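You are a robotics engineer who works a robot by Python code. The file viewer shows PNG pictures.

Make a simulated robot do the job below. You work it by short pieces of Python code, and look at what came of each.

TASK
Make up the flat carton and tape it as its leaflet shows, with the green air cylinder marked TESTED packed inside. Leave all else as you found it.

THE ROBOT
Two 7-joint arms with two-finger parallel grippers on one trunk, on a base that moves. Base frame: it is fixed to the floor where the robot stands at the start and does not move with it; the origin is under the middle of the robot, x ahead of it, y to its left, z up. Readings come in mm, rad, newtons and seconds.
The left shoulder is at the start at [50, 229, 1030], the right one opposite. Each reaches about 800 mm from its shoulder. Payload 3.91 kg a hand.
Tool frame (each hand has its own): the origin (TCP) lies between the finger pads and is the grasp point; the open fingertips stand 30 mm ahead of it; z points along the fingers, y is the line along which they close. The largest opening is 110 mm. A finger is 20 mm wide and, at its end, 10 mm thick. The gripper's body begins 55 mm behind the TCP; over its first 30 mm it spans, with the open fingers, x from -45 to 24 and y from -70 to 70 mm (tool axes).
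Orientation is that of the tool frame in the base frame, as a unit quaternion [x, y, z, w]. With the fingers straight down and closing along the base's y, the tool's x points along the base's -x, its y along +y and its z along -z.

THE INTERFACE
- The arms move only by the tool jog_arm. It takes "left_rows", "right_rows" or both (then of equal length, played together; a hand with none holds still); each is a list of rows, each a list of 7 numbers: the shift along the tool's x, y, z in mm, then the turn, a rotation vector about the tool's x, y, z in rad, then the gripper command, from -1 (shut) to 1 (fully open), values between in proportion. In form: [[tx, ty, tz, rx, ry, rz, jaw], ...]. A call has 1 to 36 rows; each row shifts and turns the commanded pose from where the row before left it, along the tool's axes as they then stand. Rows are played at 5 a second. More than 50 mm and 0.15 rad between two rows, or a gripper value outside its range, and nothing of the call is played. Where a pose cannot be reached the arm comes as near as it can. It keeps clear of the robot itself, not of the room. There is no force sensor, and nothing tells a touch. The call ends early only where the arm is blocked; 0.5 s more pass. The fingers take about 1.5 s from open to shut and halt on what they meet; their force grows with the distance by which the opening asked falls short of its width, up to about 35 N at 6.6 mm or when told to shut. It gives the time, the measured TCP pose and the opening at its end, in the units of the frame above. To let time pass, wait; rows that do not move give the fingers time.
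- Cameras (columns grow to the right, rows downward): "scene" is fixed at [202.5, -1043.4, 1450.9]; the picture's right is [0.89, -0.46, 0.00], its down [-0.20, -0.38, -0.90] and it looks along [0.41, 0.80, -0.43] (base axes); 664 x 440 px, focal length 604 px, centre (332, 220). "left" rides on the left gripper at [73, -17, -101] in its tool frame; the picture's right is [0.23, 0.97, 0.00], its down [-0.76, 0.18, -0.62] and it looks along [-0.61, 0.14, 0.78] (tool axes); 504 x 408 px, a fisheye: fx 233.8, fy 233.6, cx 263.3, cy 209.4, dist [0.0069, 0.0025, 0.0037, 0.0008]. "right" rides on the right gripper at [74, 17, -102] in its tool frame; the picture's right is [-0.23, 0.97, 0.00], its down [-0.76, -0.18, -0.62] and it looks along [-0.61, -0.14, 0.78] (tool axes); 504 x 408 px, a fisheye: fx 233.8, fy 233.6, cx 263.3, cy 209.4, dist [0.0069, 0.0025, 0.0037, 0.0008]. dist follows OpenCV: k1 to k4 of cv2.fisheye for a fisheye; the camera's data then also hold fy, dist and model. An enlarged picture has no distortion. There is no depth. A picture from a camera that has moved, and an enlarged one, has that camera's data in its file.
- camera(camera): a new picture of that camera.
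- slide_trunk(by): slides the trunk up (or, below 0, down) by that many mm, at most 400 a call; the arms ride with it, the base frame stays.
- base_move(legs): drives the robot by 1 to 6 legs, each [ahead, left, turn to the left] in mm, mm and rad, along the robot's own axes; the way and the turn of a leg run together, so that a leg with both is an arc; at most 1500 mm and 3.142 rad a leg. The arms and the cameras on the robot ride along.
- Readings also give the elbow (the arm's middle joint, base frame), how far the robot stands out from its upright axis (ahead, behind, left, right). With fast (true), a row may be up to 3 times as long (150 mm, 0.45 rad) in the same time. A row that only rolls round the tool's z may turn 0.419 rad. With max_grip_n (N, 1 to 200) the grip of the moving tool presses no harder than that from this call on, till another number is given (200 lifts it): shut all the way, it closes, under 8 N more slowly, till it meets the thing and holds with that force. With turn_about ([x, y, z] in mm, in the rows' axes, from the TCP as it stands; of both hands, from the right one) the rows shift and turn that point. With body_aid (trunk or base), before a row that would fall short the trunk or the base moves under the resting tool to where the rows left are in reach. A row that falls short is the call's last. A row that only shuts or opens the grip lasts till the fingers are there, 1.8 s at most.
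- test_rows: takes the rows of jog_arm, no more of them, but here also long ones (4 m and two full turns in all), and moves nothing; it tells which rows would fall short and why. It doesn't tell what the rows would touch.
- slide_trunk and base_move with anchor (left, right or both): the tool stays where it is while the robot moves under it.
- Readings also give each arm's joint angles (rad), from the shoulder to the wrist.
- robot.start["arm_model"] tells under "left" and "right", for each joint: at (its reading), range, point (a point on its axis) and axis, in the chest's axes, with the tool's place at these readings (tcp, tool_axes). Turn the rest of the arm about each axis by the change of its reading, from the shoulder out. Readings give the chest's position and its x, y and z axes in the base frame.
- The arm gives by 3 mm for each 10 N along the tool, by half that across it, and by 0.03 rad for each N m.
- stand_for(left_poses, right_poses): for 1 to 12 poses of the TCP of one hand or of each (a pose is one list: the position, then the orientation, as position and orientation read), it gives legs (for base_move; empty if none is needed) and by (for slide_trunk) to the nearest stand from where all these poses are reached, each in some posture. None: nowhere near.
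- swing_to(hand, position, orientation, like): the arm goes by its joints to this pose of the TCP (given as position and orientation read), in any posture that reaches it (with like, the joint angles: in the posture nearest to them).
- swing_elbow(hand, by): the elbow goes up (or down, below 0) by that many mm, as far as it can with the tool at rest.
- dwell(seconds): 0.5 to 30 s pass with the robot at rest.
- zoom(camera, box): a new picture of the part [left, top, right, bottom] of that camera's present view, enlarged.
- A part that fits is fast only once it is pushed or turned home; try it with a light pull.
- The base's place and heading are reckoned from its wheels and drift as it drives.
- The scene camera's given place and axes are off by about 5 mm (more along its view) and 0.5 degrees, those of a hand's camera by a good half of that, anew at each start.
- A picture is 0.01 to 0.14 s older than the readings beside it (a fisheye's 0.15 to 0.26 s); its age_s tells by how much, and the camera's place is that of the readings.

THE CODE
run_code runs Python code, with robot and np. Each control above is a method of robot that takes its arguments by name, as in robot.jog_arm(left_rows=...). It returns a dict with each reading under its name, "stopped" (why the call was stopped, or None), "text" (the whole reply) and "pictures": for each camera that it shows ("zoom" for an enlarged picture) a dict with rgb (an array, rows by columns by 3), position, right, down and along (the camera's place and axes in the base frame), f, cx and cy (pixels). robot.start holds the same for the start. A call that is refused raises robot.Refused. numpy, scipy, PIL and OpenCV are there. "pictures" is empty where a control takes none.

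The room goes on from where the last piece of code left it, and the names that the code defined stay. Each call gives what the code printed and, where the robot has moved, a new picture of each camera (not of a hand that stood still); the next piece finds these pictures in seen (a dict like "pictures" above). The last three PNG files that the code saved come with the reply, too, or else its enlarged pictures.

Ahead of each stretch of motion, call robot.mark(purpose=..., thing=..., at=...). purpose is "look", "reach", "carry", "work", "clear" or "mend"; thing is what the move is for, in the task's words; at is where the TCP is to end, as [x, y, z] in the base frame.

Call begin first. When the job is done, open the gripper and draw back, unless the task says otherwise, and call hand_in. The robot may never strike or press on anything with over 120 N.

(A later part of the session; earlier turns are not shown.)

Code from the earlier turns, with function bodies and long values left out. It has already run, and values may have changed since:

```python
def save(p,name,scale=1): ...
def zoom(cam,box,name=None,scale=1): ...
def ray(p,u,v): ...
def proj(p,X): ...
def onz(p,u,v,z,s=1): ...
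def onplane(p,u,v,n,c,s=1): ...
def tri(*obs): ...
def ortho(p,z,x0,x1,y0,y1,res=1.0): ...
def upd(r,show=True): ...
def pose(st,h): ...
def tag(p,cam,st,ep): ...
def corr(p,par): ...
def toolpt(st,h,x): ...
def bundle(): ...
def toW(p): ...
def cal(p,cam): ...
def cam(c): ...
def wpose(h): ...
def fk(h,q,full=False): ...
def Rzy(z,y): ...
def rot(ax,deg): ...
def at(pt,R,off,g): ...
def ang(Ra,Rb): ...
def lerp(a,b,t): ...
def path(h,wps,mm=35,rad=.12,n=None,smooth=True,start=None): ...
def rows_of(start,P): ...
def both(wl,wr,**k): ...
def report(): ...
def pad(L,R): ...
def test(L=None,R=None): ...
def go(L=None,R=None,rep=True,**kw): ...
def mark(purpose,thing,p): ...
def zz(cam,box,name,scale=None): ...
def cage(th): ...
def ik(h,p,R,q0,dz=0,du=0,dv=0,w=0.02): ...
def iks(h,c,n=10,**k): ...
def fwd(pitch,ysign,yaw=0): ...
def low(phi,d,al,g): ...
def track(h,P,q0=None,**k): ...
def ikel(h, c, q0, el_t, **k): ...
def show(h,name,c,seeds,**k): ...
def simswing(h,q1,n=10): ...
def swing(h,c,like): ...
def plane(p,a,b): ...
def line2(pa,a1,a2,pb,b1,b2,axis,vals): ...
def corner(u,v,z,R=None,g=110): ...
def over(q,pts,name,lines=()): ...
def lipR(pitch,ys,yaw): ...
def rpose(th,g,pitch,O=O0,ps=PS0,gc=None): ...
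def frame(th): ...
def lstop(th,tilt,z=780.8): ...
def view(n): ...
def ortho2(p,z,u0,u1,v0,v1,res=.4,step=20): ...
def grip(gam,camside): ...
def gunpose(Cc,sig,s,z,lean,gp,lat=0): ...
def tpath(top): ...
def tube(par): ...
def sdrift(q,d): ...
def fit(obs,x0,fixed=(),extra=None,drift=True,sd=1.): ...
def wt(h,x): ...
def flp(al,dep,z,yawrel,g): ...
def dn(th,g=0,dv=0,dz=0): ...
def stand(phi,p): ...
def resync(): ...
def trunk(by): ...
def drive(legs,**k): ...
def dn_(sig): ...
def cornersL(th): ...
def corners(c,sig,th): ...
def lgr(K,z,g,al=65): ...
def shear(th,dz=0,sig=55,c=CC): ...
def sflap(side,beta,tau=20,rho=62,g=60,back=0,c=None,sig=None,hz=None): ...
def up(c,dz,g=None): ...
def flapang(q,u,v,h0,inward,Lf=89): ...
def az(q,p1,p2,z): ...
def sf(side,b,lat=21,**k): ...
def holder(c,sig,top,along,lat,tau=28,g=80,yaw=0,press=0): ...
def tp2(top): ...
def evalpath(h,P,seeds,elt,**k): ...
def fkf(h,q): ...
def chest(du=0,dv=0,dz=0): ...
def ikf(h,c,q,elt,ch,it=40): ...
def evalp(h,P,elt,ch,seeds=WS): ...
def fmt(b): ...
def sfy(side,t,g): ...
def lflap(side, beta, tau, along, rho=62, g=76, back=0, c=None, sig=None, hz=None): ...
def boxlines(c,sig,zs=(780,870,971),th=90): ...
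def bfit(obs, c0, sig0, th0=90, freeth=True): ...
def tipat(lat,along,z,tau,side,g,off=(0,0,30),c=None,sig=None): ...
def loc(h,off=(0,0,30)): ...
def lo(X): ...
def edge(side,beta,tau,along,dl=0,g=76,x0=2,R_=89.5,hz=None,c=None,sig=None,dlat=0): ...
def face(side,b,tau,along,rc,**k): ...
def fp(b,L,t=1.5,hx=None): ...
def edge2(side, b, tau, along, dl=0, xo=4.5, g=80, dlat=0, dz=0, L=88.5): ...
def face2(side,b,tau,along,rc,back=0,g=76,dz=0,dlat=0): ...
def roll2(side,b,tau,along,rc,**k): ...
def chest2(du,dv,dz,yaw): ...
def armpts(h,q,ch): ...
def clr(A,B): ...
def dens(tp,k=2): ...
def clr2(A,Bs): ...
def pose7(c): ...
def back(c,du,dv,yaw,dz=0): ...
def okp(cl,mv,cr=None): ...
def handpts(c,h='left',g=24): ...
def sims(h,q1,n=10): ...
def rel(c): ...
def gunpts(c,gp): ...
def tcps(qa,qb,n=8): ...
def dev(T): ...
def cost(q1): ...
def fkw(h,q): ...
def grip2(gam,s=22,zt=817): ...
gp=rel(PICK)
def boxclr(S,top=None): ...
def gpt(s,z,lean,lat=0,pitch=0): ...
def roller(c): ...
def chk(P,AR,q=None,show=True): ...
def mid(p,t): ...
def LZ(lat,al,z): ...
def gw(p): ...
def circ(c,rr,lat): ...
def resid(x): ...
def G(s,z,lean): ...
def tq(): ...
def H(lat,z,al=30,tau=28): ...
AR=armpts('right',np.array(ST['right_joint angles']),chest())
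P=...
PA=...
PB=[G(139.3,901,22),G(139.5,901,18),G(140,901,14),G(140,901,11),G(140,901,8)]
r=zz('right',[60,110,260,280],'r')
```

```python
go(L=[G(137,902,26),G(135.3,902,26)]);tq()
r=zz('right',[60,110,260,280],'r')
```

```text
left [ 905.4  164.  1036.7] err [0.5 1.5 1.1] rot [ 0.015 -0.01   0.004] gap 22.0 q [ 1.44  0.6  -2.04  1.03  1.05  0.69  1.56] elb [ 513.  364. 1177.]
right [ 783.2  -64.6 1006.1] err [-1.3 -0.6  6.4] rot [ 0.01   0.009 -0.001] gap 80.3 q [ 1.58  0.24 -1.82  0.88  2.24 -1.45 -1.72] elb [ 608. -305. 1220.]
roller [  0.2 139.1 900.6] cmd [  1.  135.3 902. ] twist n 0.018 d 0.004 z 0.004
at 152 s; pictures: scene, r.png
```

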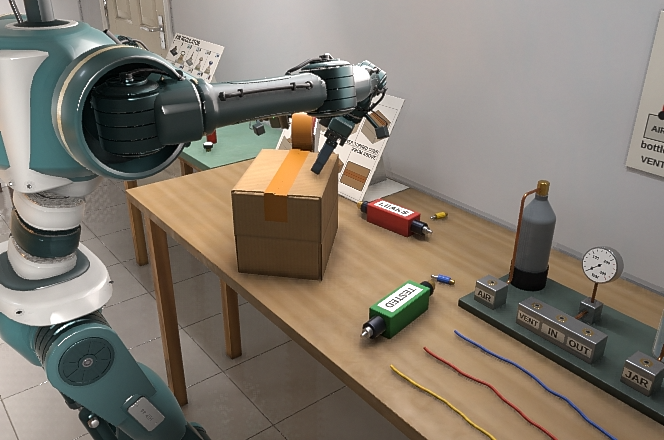

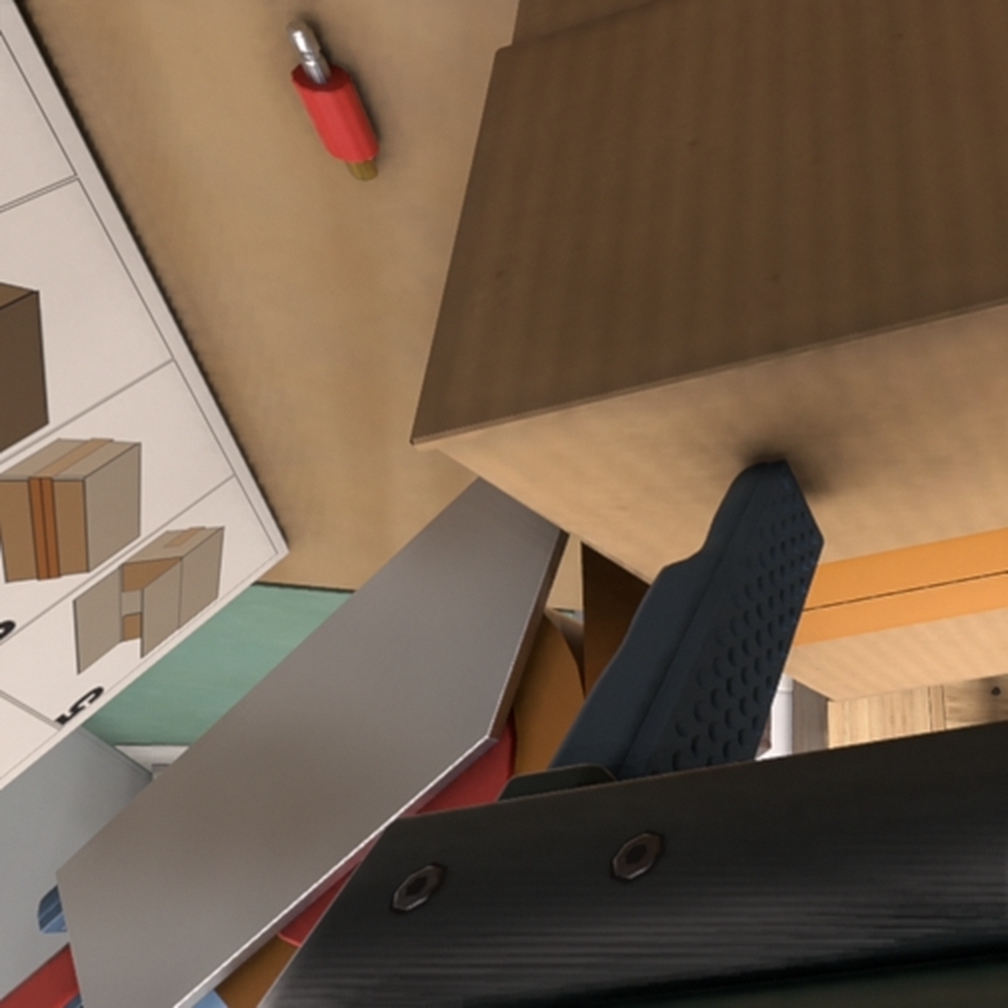

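```python
mark('mend','tape (press the tail on firmly)',G(132.5,901,26))
go(L=[G(139,906,26),G(139,926,26),G(139,950,26),G(138,968,26),G(135,970,26),G(132.5,970,26)]);tq()
r=zz('right',[60,110,260,280],'r');s=zz('scene',[265,100,345,170],'s')
```

```text
left [ 904.2  161.  1105.8] err [1.3 0.4 2.2] rot [ 0.016 -0.011 -0.001] gap 22.0 q [ 1.59  0.68 -2.05  1.19  1.04  0.57  1.6 ] elb [ 506.  384. 1218.]
right [ 783.7  -64.6 1006.1] err [-0.8 -0.5  6.4] rot [ 0.01   0.009 -0.001] gap 80.5 q [ 1.58  0.23 -1.82  0.87  2.24 -1.45 -1.72] elb [ 608. -305. 1220.]
roller [  1.  136.3 969.6] cmd [  1.  132.5 970. ] twist n 0.019 d 0.004 z -0.001
at 153 s; pictures: scene, left, r.png, s.png
```

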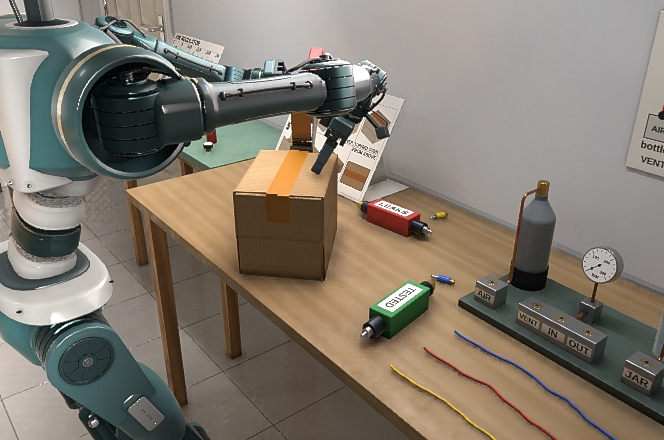

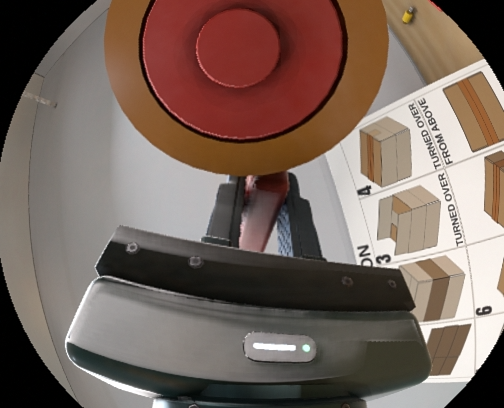

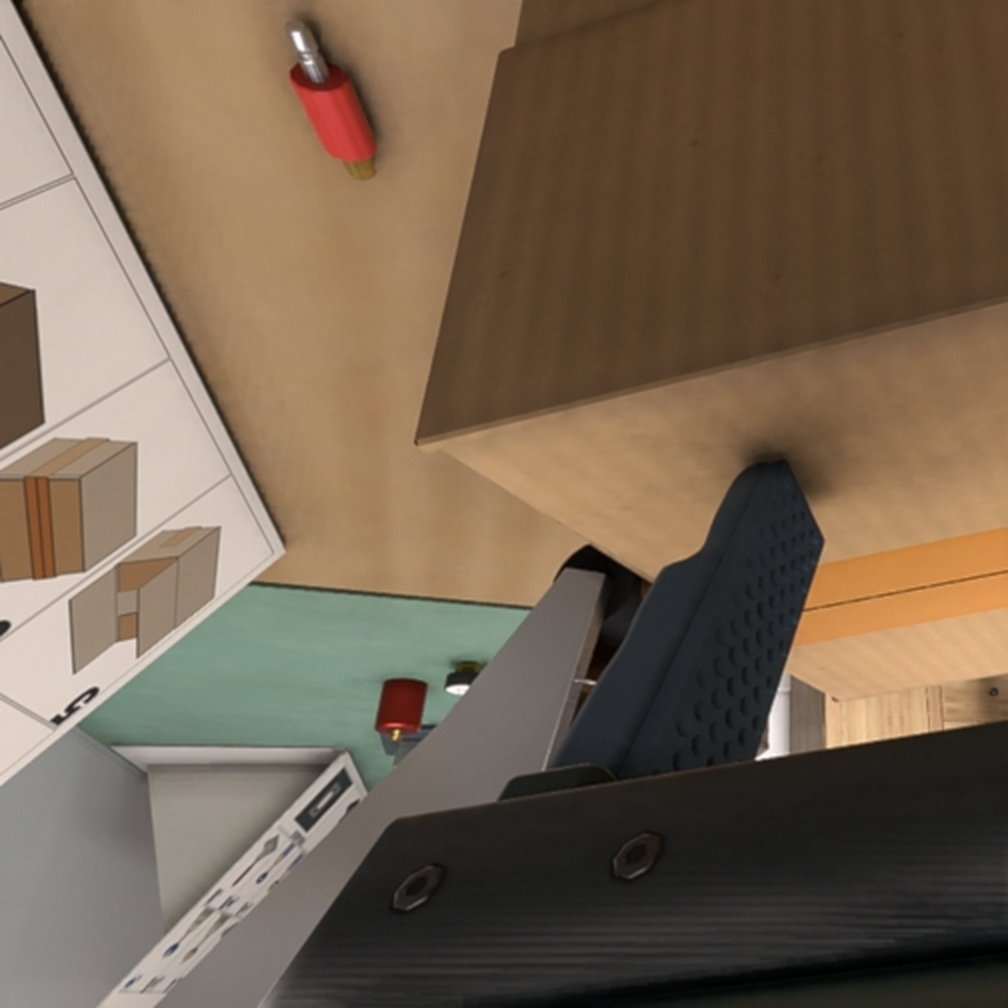

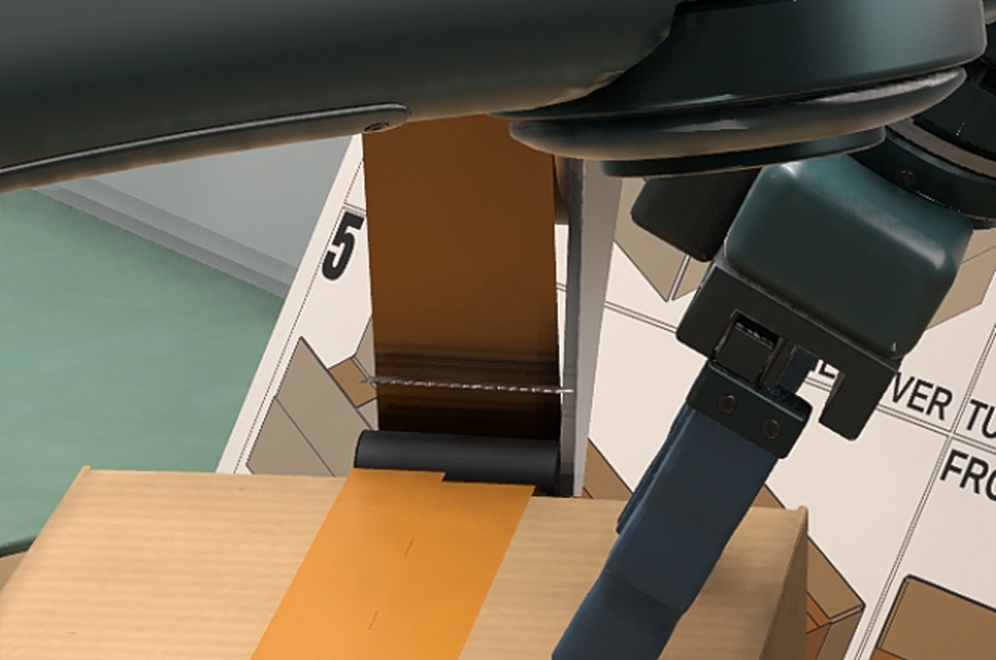

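```python
L=[G(132.5,970,26)]+[G(132,z_,26) for z_ in(964,954,942,930,918,908,901)]
mark('work','tape (roll it down the far end wall)',L[-1])
go(L,[H(69,966)]);tq()
s=zz('scene',[215,120,365,290],'s')
```

```text
left [ 902.3  162.  1035.8] err [-0.3  1.8  1.2] rot [ 0.013 -0.01  -0.001] gap 22.0 q [ 1.43  0.61 -2.03  1.05  1.05  0.68  1.54] elb [ 514.  365. 1178.]
right [ 783.8  -64.6 1006. ] err [-0.7 -0.6  8.8] rot [0.009 0.011 0.004] gap 80.5 q [ 1.58  0.23 -1.81  0.87  2.24 -1.45 -1.72] elb [ 607. -304. 1220.]
roller [ -1.  135.3 899.9] cmd [  1. 132. 901.] twist n 0.016 d 0.003 z -0.001
at 155 s; pictures: scene, left, s.png
```

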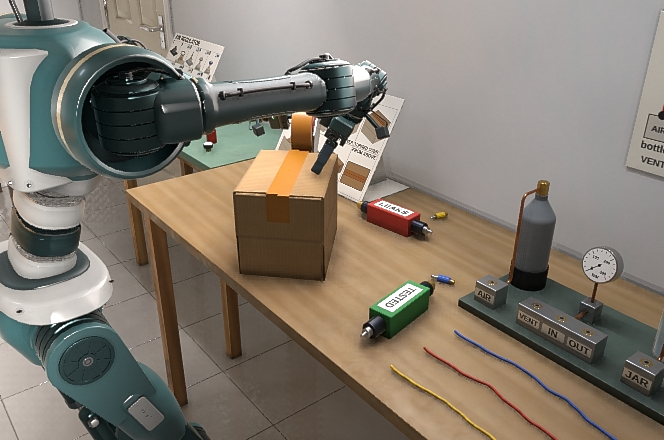

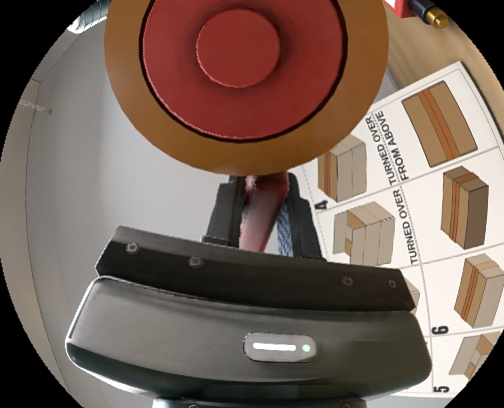

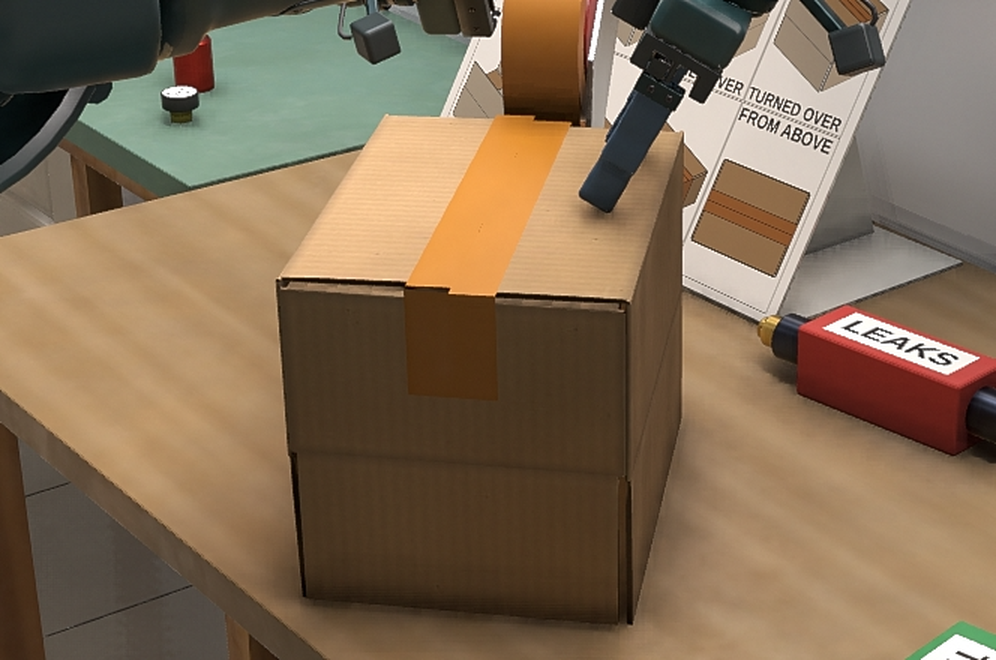

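```python
L=[G(132,901,l_) for l_ in(22,18,14,11,8.5,6.5)]
mark('work','tape (cut it with the blade)',L[-1])
go(L);tq()
s=zz('scene',[265,90,345,170],'s');r=zz('right',[60,110,260,280],'r')
```

```text
left [ 867.9  127.8 1077.6] err [3.4 3.8 4.5] rot [ 0.014 -0.018  0.007] gap 22.0 q [ 1.44  0.74 -1.88  1.38  1.13  0.48  1.  ] elb [ 492.  395. 1187.]
right [ 783.8  -65.8 1005.1] err [-0.7 -1.7  7.9] rot [0.008 0.01  0.001] gap 80.1 q [ 1.58  0.24 -1.81  0.87  2.24 -1.45 -1.72] elb [ 607. -304. 1220.]
roller [  1.6 140.9 903.7] cmd [  1. 132. 901.] twist n 0.022 d -0.002 z 0.007
at 157 s; pictures: scene, left, s.png, r.png
```

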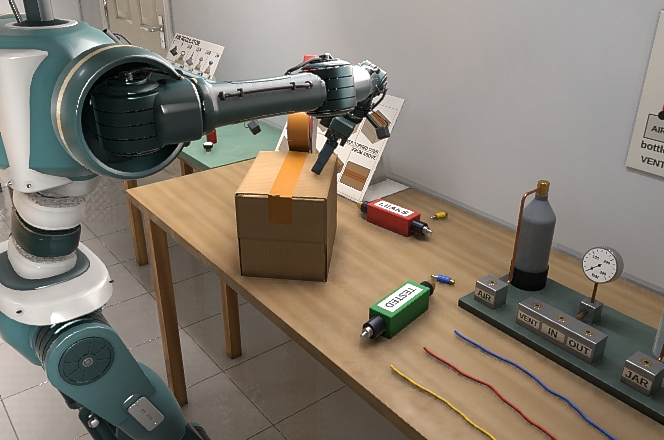

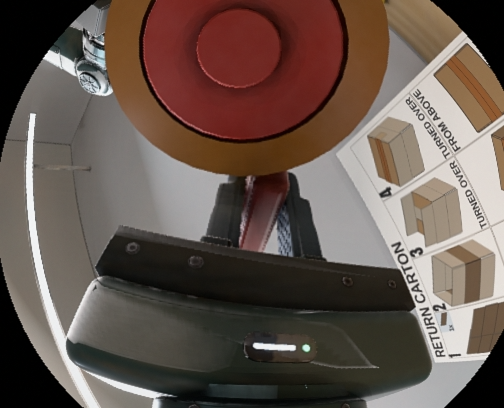

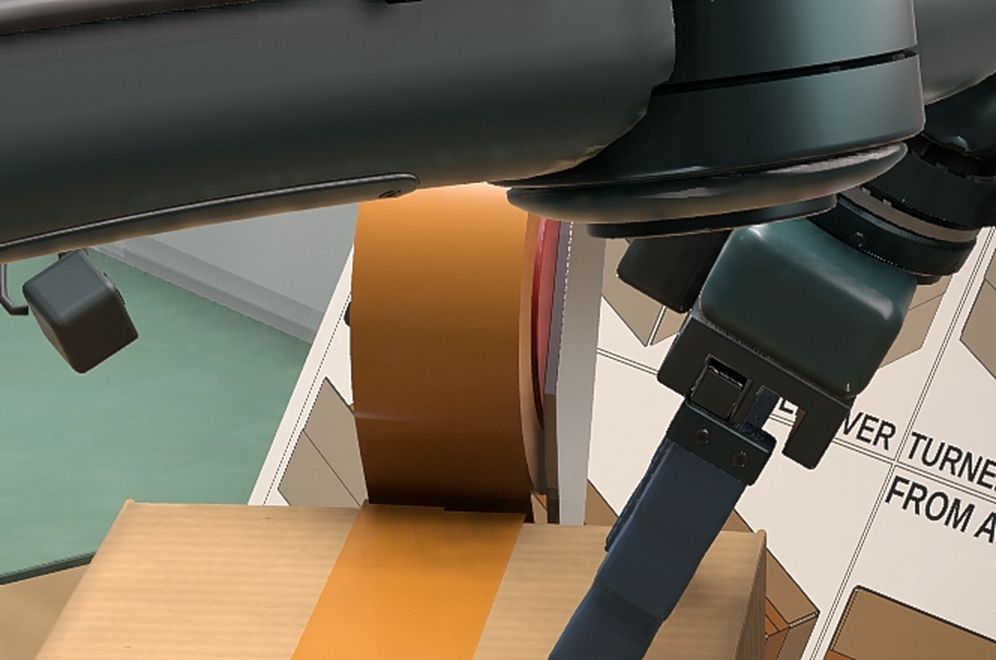

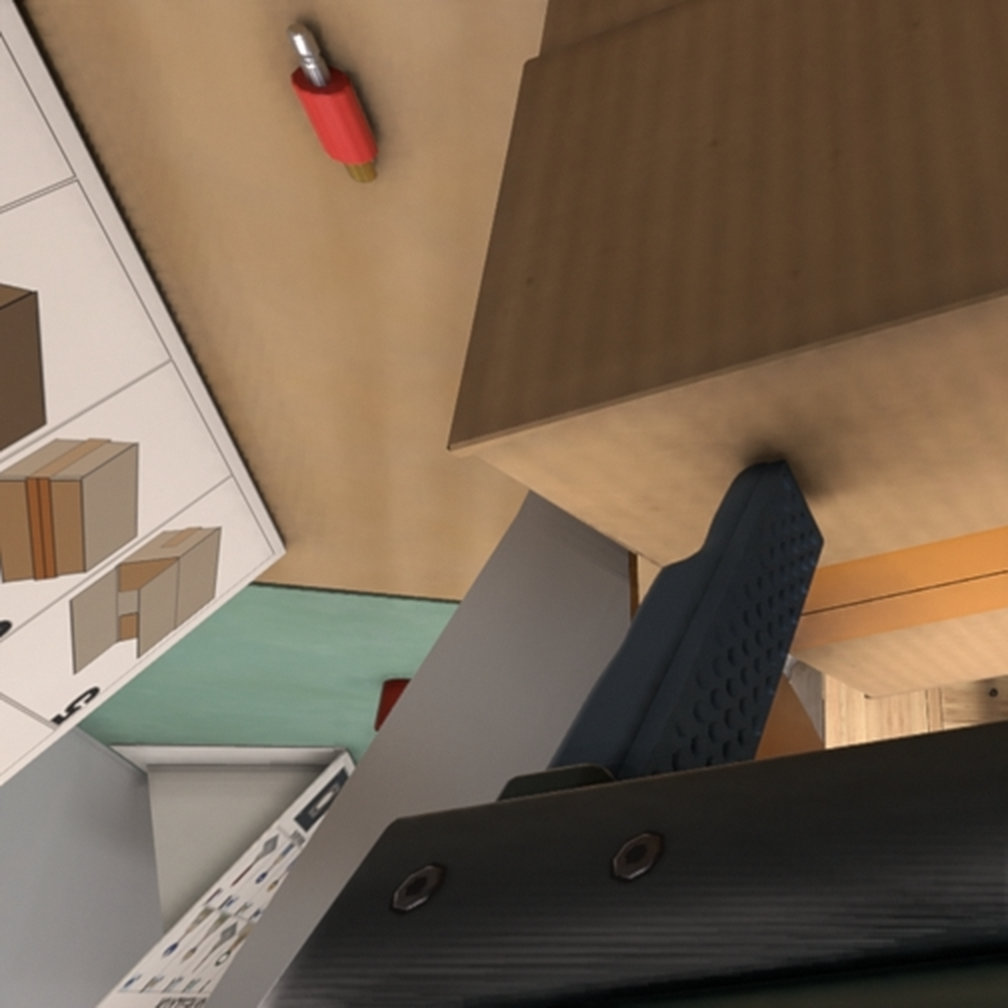

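```python
L=[G(138,903,11),G(141,915,15),G(142,940,16),G(142,965,14),G(142,985,10)]
mark('clear','tape gun (lift it off the end wall)',L[-1])
go(L);tq()
s=zz('scene',[265,90,345,170],'s');r=zz('right',[60,110,260,280],'r')
```

```text
left [ 880.1  137.6 1151.7] err [ 0.8 -0.4  0.2] rot [-0.004  0.004  0.003] gap 22.0 q [ 1.62  0.76 -1.92  1.39  1.06  0.42  1.27] elb [ 487.  398. 1234.]
right [ 784.1  -65.3 1005.1] err [-0.4 -1.2  7.9] rot [ 0.01   0.009 -0.001] gap 80.3 q [ 1.57  0.23 -1.82  0.86  2.24 -1.44 -1.72] elb [ 604. -303. 1223.]
roller [  2.2 141.4 985.7] cmd [  1. 142. 985.] twist n -0.006 d -0.000 z 0.003
at 159 s; pictures: scene, left, s.png, r.png
```

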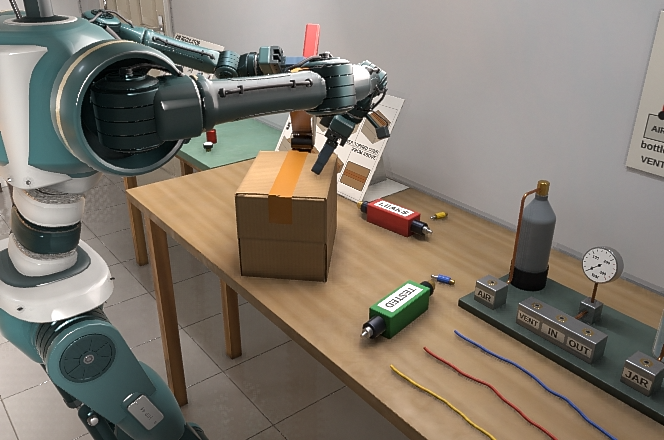

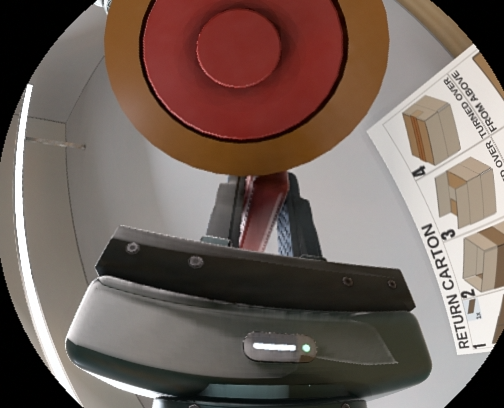

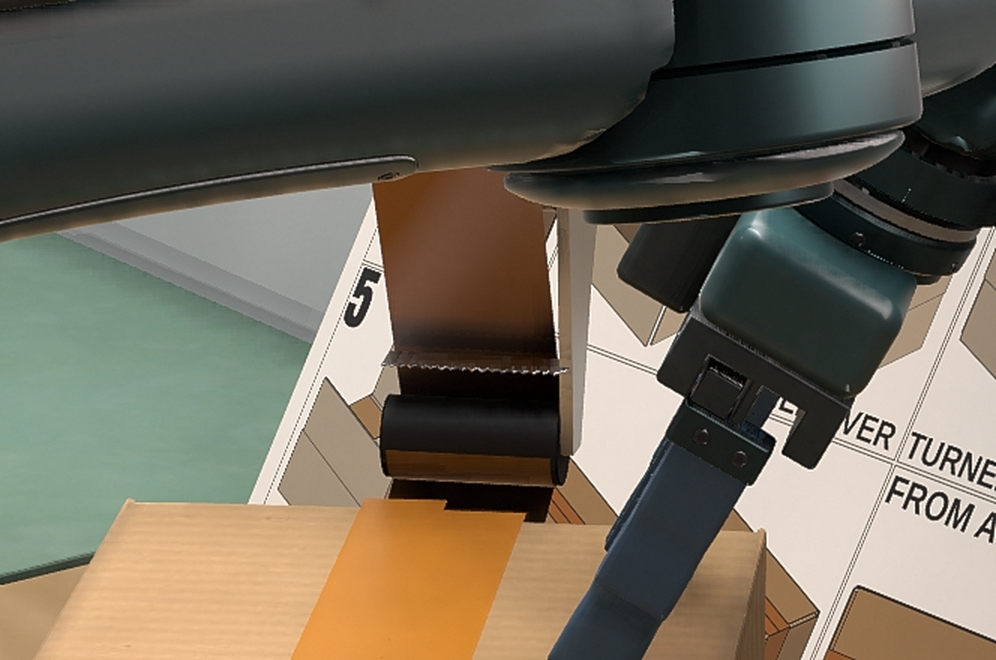

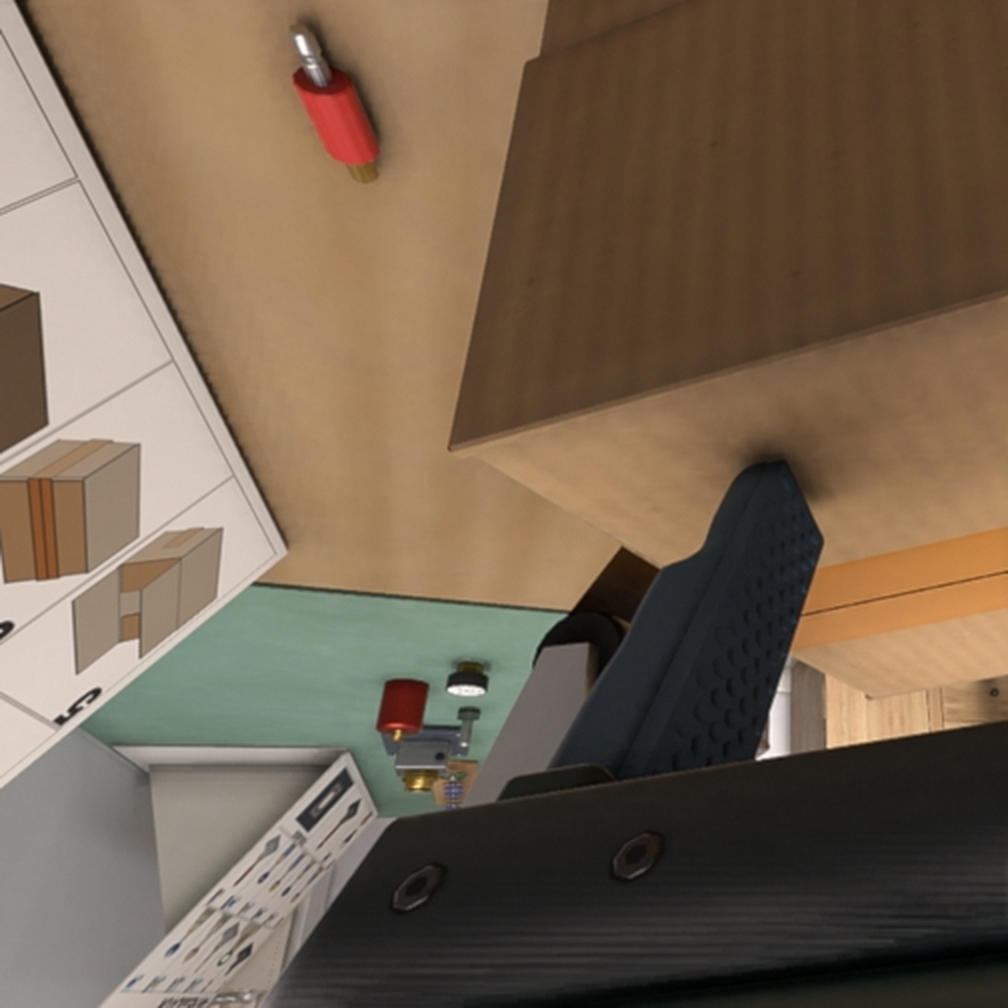

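```python
print(lo(onz(r,450,448,973.5)),lo(onz(r,416,443,973.5)),lo(onz(r,866,697,974.5)),lo(onz(r,833,699,974.5)))
print(az(r,(1008,297),(450,448),973.5),az(r,(1008,575),(803,615),974.5))
# plate outline in the gun's frame
c=[*wpose('left'),0];F=c[1]@gp[1].T;o=c[0]-F@gp[0]
for p in[(540,648),(590,645),(538,640),(590,612)]: print((F.T@(onplane(r,*p,F[:,2],o@F[:,2]-28)-o)).round(1))
g=zz('left',[100,0,420,260],'gc')
```

```text
[ 90.8 122.1 973.5] [ 93.8 125.7 973.5] [-82.8 116.2 974.5] [-78.7 127.2 974.5]
(np.float64(46.2), array([794., -84., 974.]), array([863., -13., 974.]), np.float64(98.7)) (np.float64(45.0), array([744.,  -0., 974.]), array([784.,  40., 974.]), np.float64(57.3))
[  1.2  12.5 -28. ]
[  0.4  -1.1 -28. ]
[ -0.8  13.8 -28. ]
[ -7.9   1.5 -28. ]
at 159 s; pictures: gc.png
```

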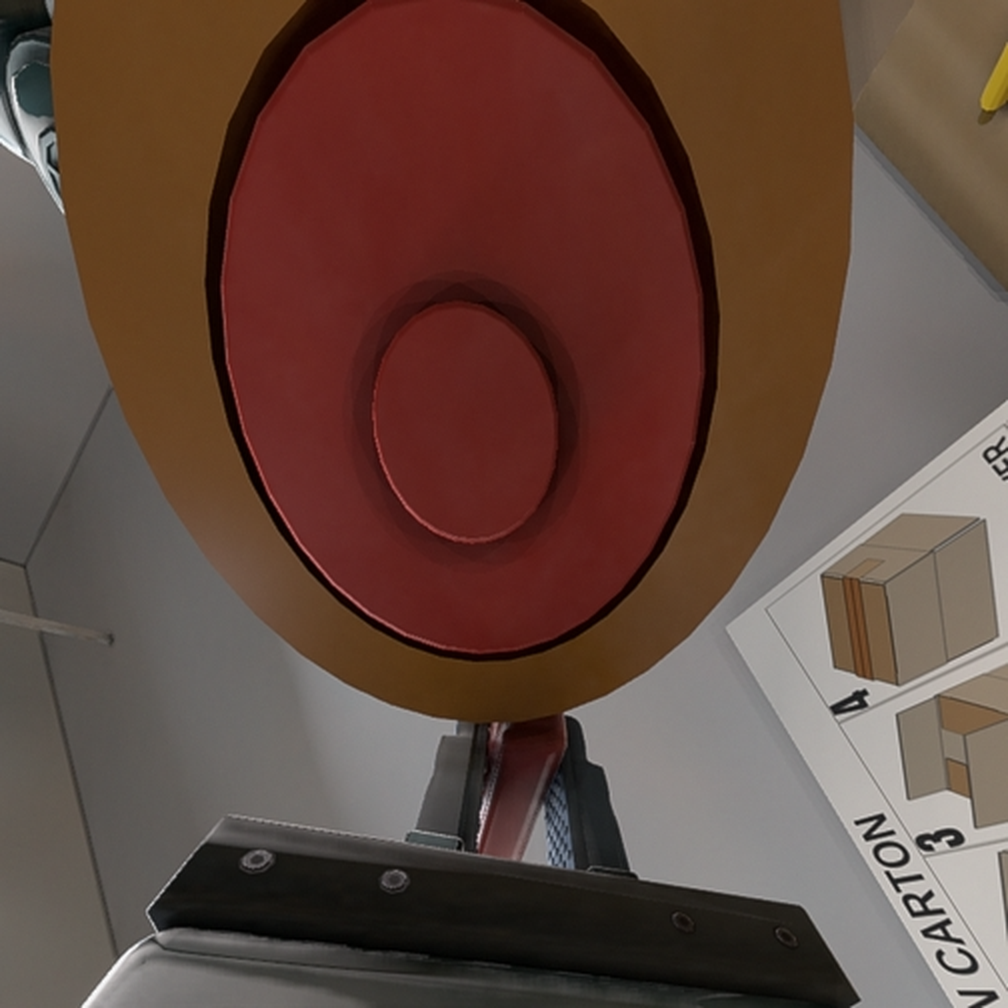

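```python
L=[G(142,965,9),G(141,940,8),G(140,918,8),G(138,911,8),G(135,910,8),G(132,910,8),G(129.5,910,8)]
mark('work','tape (cut it with the blade)',L[-1])
go(L);tq()
s=zz('scene',[265,90,345,170],'s');r=zz('right',[60,110,260,280],'r')
```

```text
left [ 866.6  128.3 1080.6] err [0.6 3.  0.8] rot [ 0.014 -0.011  0.009] gap 22.0 q [ 1.41  0.75 -1.82  1.38  1.08  0.46  1.04] elb [ 490.  396. 1186.]
right [ 783.7  -64.5 1005.4] err [-0.7 -0.4  8.2] rot [ 0.01   0.009 -0.001] gap 80.3 q [ 1.57  0.23 -1.82  0.87  2.24 -1.44 -1.72] elb [ 604. -303. 1223.]
roller [ -0.3 135.  909.3] cmd [  1.  129.5 910. ] twist n 0.017 d 0.002 z 0.009
at 160 s; pictures: scene, left, s.png, r.png
```

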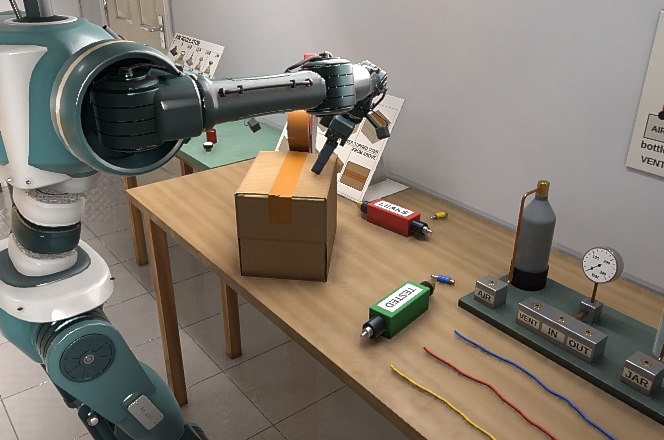

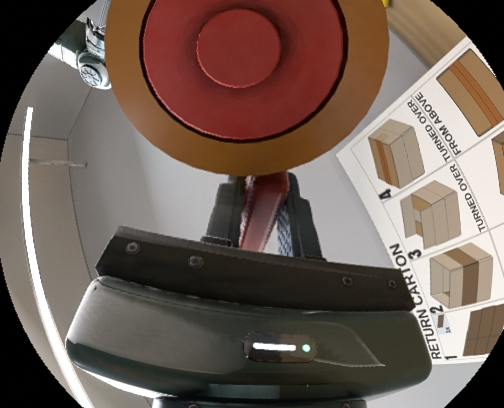

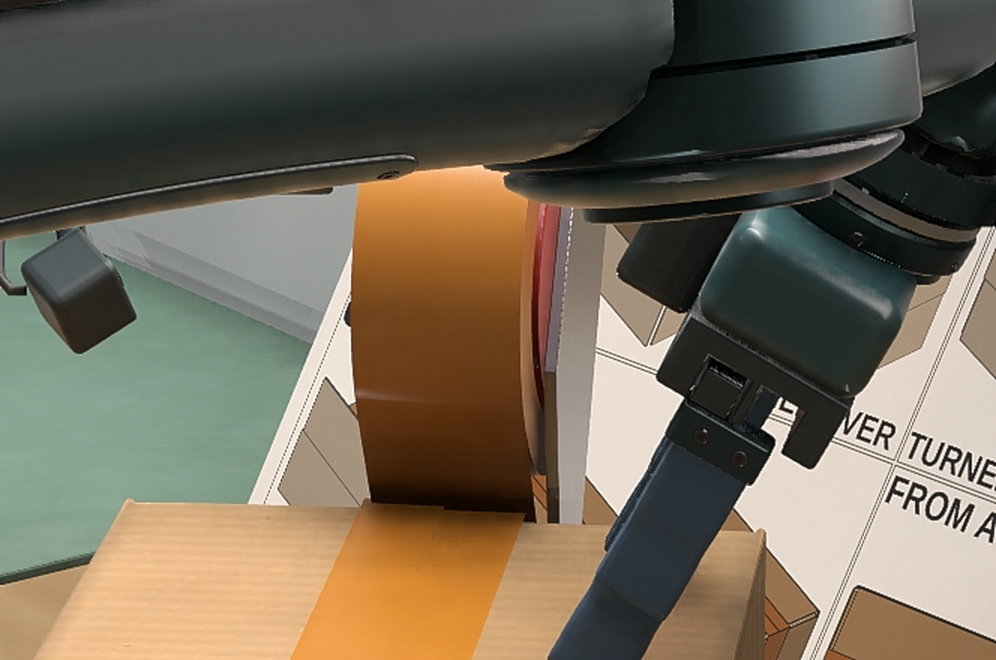

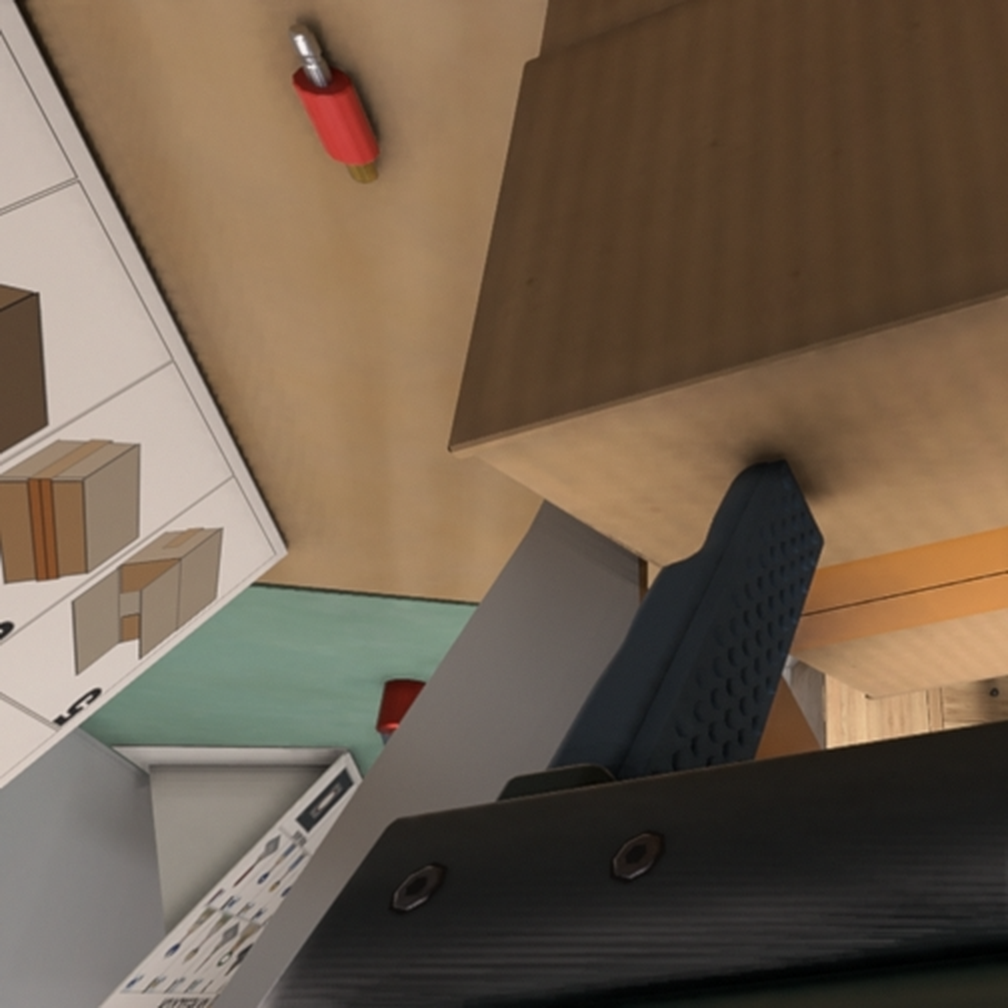

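```python
go([G(126,910,7),G(124,910,6),G(124,909,6)]);tq()
mark('clear','tape gun (lift it off the end wall)',G(143,985,8))
go([G(134,911,7),G(141,918,8),G(143,945,8),G(143,970,8),G(143,988,8)]);tq()
s=zz('scene',[265,90,345,170],'s');r=zz('right',[60,110,260,280],'r')
```

```text
left [ 860.2  122.1 1084.8] err [2.6 4.7 3. ] rot [ 0.012 -0.019  0.01 ] gap 22.0 q [ 1.38  0.77 -1.78  1.42  1.1   0.42  0.95] elb [ 483.  403. 1181.]
right [ 783.5  -64.6 1005.5] err [-1.  -0.5  8.3] rot [ 0.008  0.01  -0.001] gap 80.4 q [ 1.57  0.23 -1.82  0.87  2.24 -1.44 -1.72] elb [ 604. -303. 1223.]
roller [  1.  133.1 910.2] cmd [  1. 124. 909.] twist n 0.022 d -0.005 z 0.010
left [ 875.4  135.  1157.1] err [-0.3  0.4 -0.7] rot [ 0.001 -0.001  0.001] gap 22.0 q [ 1.6   0.78 -1.88  1.42  1.02  0.39  1.24] elb [ 486.  404. 1232.]
right [ 783.6  -64.6 1005.4] err [-0.9 -0.5  8.2] rot [ 0.01   0.009 -0.001] gap 80.4 q [ 1.57  0.23 -1.82  0.86  2.24 -1.44 -1.73] elb [ 607. -304. 1223.]
roller [  0.5 143.2 987.2] cmd [  1. 143. 988.] twist n 0.001 d 0.000 z 0.001
at 163 s; pictures: scene, left, s.png, r.png
```

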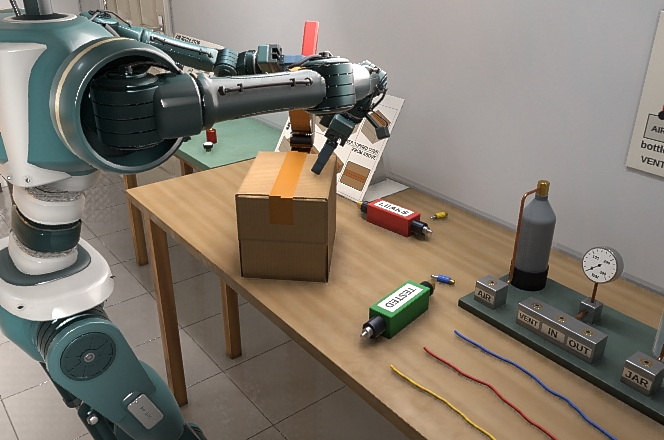

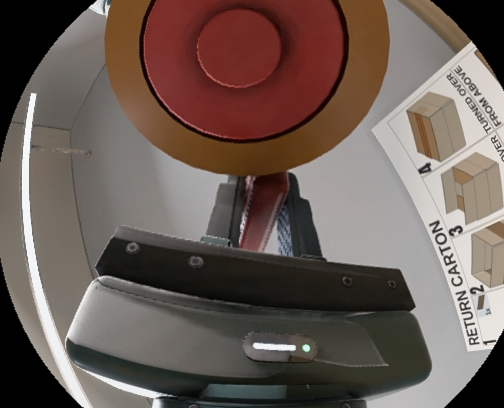

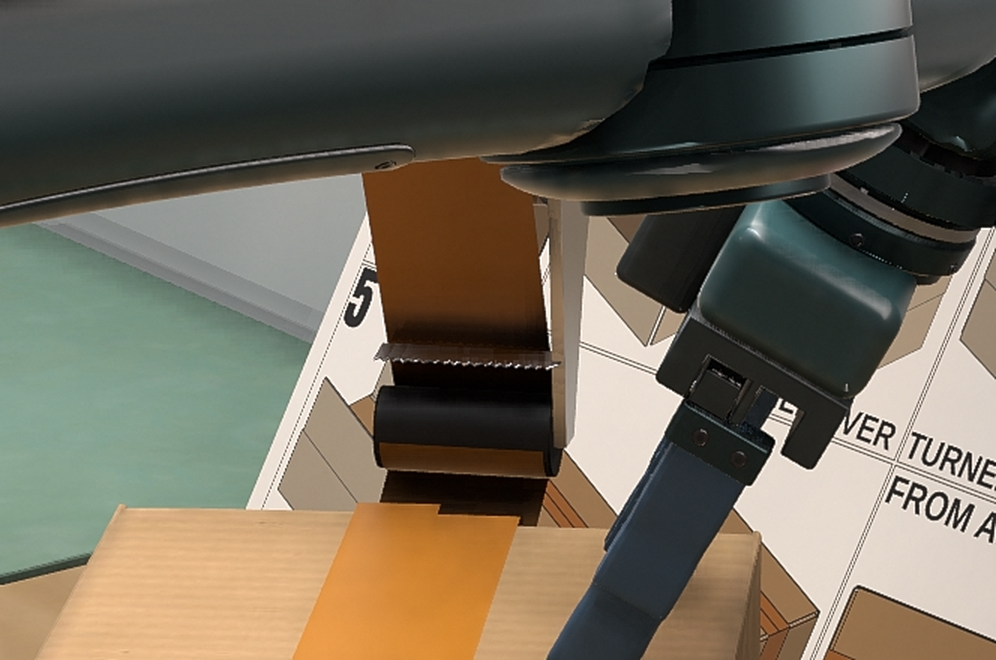

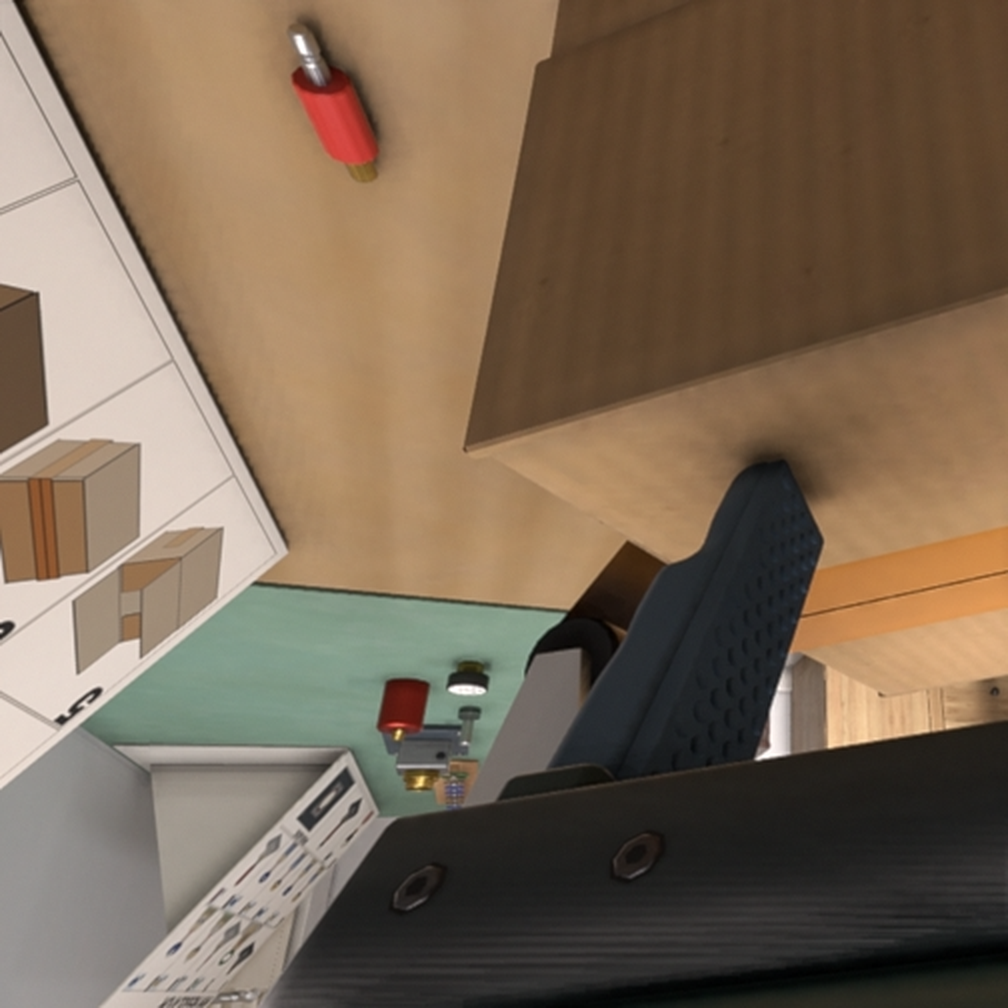

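```python
L=[G(140,978,15),G(136,970,21),G(131,967,25),G(127,966,26),G(125.5,965,26)]
mark('mend','tape (lay it taut for the cut)',G(125.5,918,26))
go(L);tq()
go([G(125.5,z_,26) for z_ in(957,946,935,925,919)]);tq()
mark('work','tape (cut it with the blade)',G(126,916,4))
go([G(125.5,918,20),G(125.5,917.5,15),G(125.5,917,11),G(126,916,7),G(126.5,915,3)]);tq()
r=zz('right',[60,110,260,280],'r')
```

```text
left [ 896.6  156.5 1098.1] err [-1.2  0.7 -0.5] rot [ 0.008 -0.006  0.002] gap 22.0 q [ 1.52  0.69 -1.98  1.2   1.02  0.56  1.57] elb [ 504.  386. 1210.]
right [ 783.6  -64.5 1005.4] err [-0.8 -0.4  8.2] rot [ 0.01   0.009 -0.001] gap 80.4 q [ 1.57  0.23 -1.82  0.86  2.24 -1.44 -1.73] elb [ 607. -304. 1223.]
roller [ -0.4 126.5 963.1] cmd [  1.  125.5 965. ] twist n 0.010 d 0.002 z 0.002
left [ 898.3  157.  1051.9] err [ 0.5  1.2 -0.7] rot [ 0.007 -0.006  0.001] gap 22.0 q [ 1.46  0.64 -2.02  1.13  1.07  0.64  1.52] elb [ 510.  374. 1188.]
right [ 783.5  -64.5 1005.4] err [-0.9 -0.4  8.2] rot [ 0.01   0.009 -0.001] gap 80.4 q [ 1.58  0.23 -1.81  0.87  2.24 -1.45 -1.72] elb [ 609. -307. 1224.]
roller [  0.4 127.9 917.1] cmd [  1.  125.5 919. ] twist n 0.009 d 0.001 z 0.001
left [ 854.6  116.9 1093.9] err [1.8 4.  1.9] rot [ 0.013 -0.015  0.01 ] gap 22.0 q [ 1.41  0.78 -1.78  1.48  1.15  0.39  0.87] elb [ 480.  405. 1181.]
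right [ 783.5  -64.5 1005.4] err [-0.9 -0.4  8.2] rot [ 0.008  0.01  -0.001] gap 80.4 q [ 1.58  0.24 -1.82  0.87  2.24 -1.45 -1.72] elb [ 609. -307. 1224.]
roller [  0.2 134.2 915.5] cmd [  1.  126.5 915. ] twist n 0.020 d -0.001 z 0.010
at 167 s; pictures: scene, left, r.png
```

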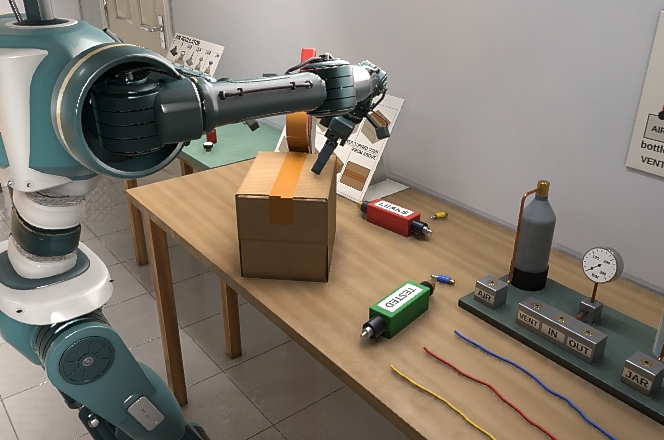

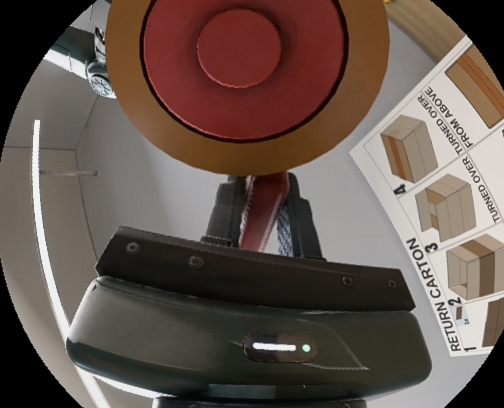

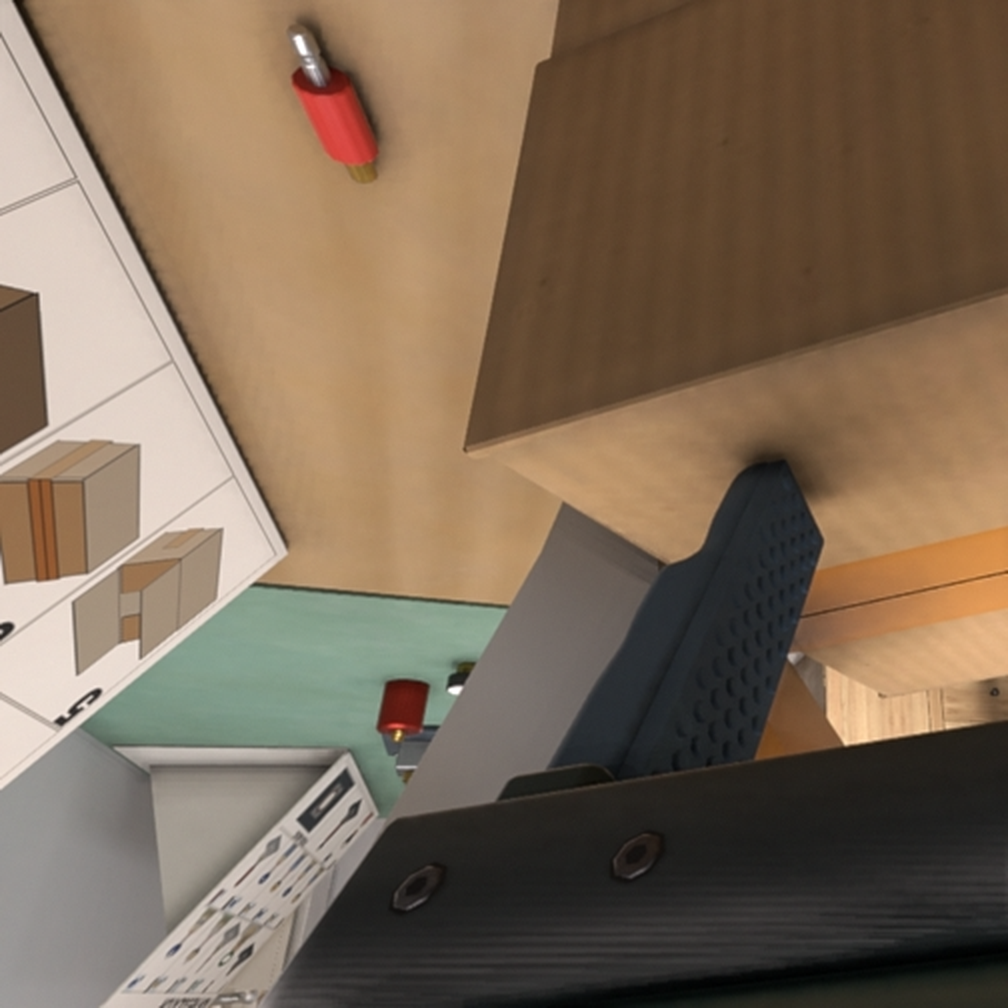

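```python
go([G(126.5,911,3),G(127,908,3.5)]);tq()
mark('clear','tape gun (lift it off the end wall)',G(141,988,8))
go([G(136,910,5),G(141,920,6),G(141,945,8),G(141,970,8),G(141,988,8)]);tq()
s=zz('scene',[265,90,345,170],'s');r=zz('right',[60,110,260,280],'r')
```

```text
left [ 856.7  118.9 1090.1] err [2.4 4.7 5.8] rot [ 0.    -0.019  0.006] gap 22.0 q [ 1.41  0.78 -1.79  1.45  1.13  0.42  0.9 ] elb [ 483.  401. 1182.]
right [ 783.6  -64.6 1005.4] err [-0.9 -0.5  8.2] rot [ 0.009  0.007 -0.001] gap 80.4 q [ 1.58  0.23 -1.82  0.87  2.24 -1.45 -1.72] elb [ 609. -307. 1224.]
roller [  2.  134.5 912.8] cmd [  1. 127. 908.] twist n 0.014 d -0.013 z 0.006
left [ 874.8  134.5 1158.2] err [0.5 1.3 0.4] rot [-0.001  0.005  0.001] gap 22.0 q [ 1.66  0.78 -1.94  1.44  1.09  0.39  1.23] elb [ 487.  406. 1230.]
right [ 783.5  -64.5 1005.4] err [-0.9 -0.4  8.2] rot [ 0.01   0.009 -0.001] gap 80.4 q [ 1.59  0.24 -1.81  0.87  2.24 -1.46 -1.71] elb [ 605. -307. 1218.]
roller [  0.  141.5 988.8] cmd [  1. 141. 988.] twist n -0.004 d 0.003 z 0.001
at 170 s; pictures: scene, left, s.png, r.png
```

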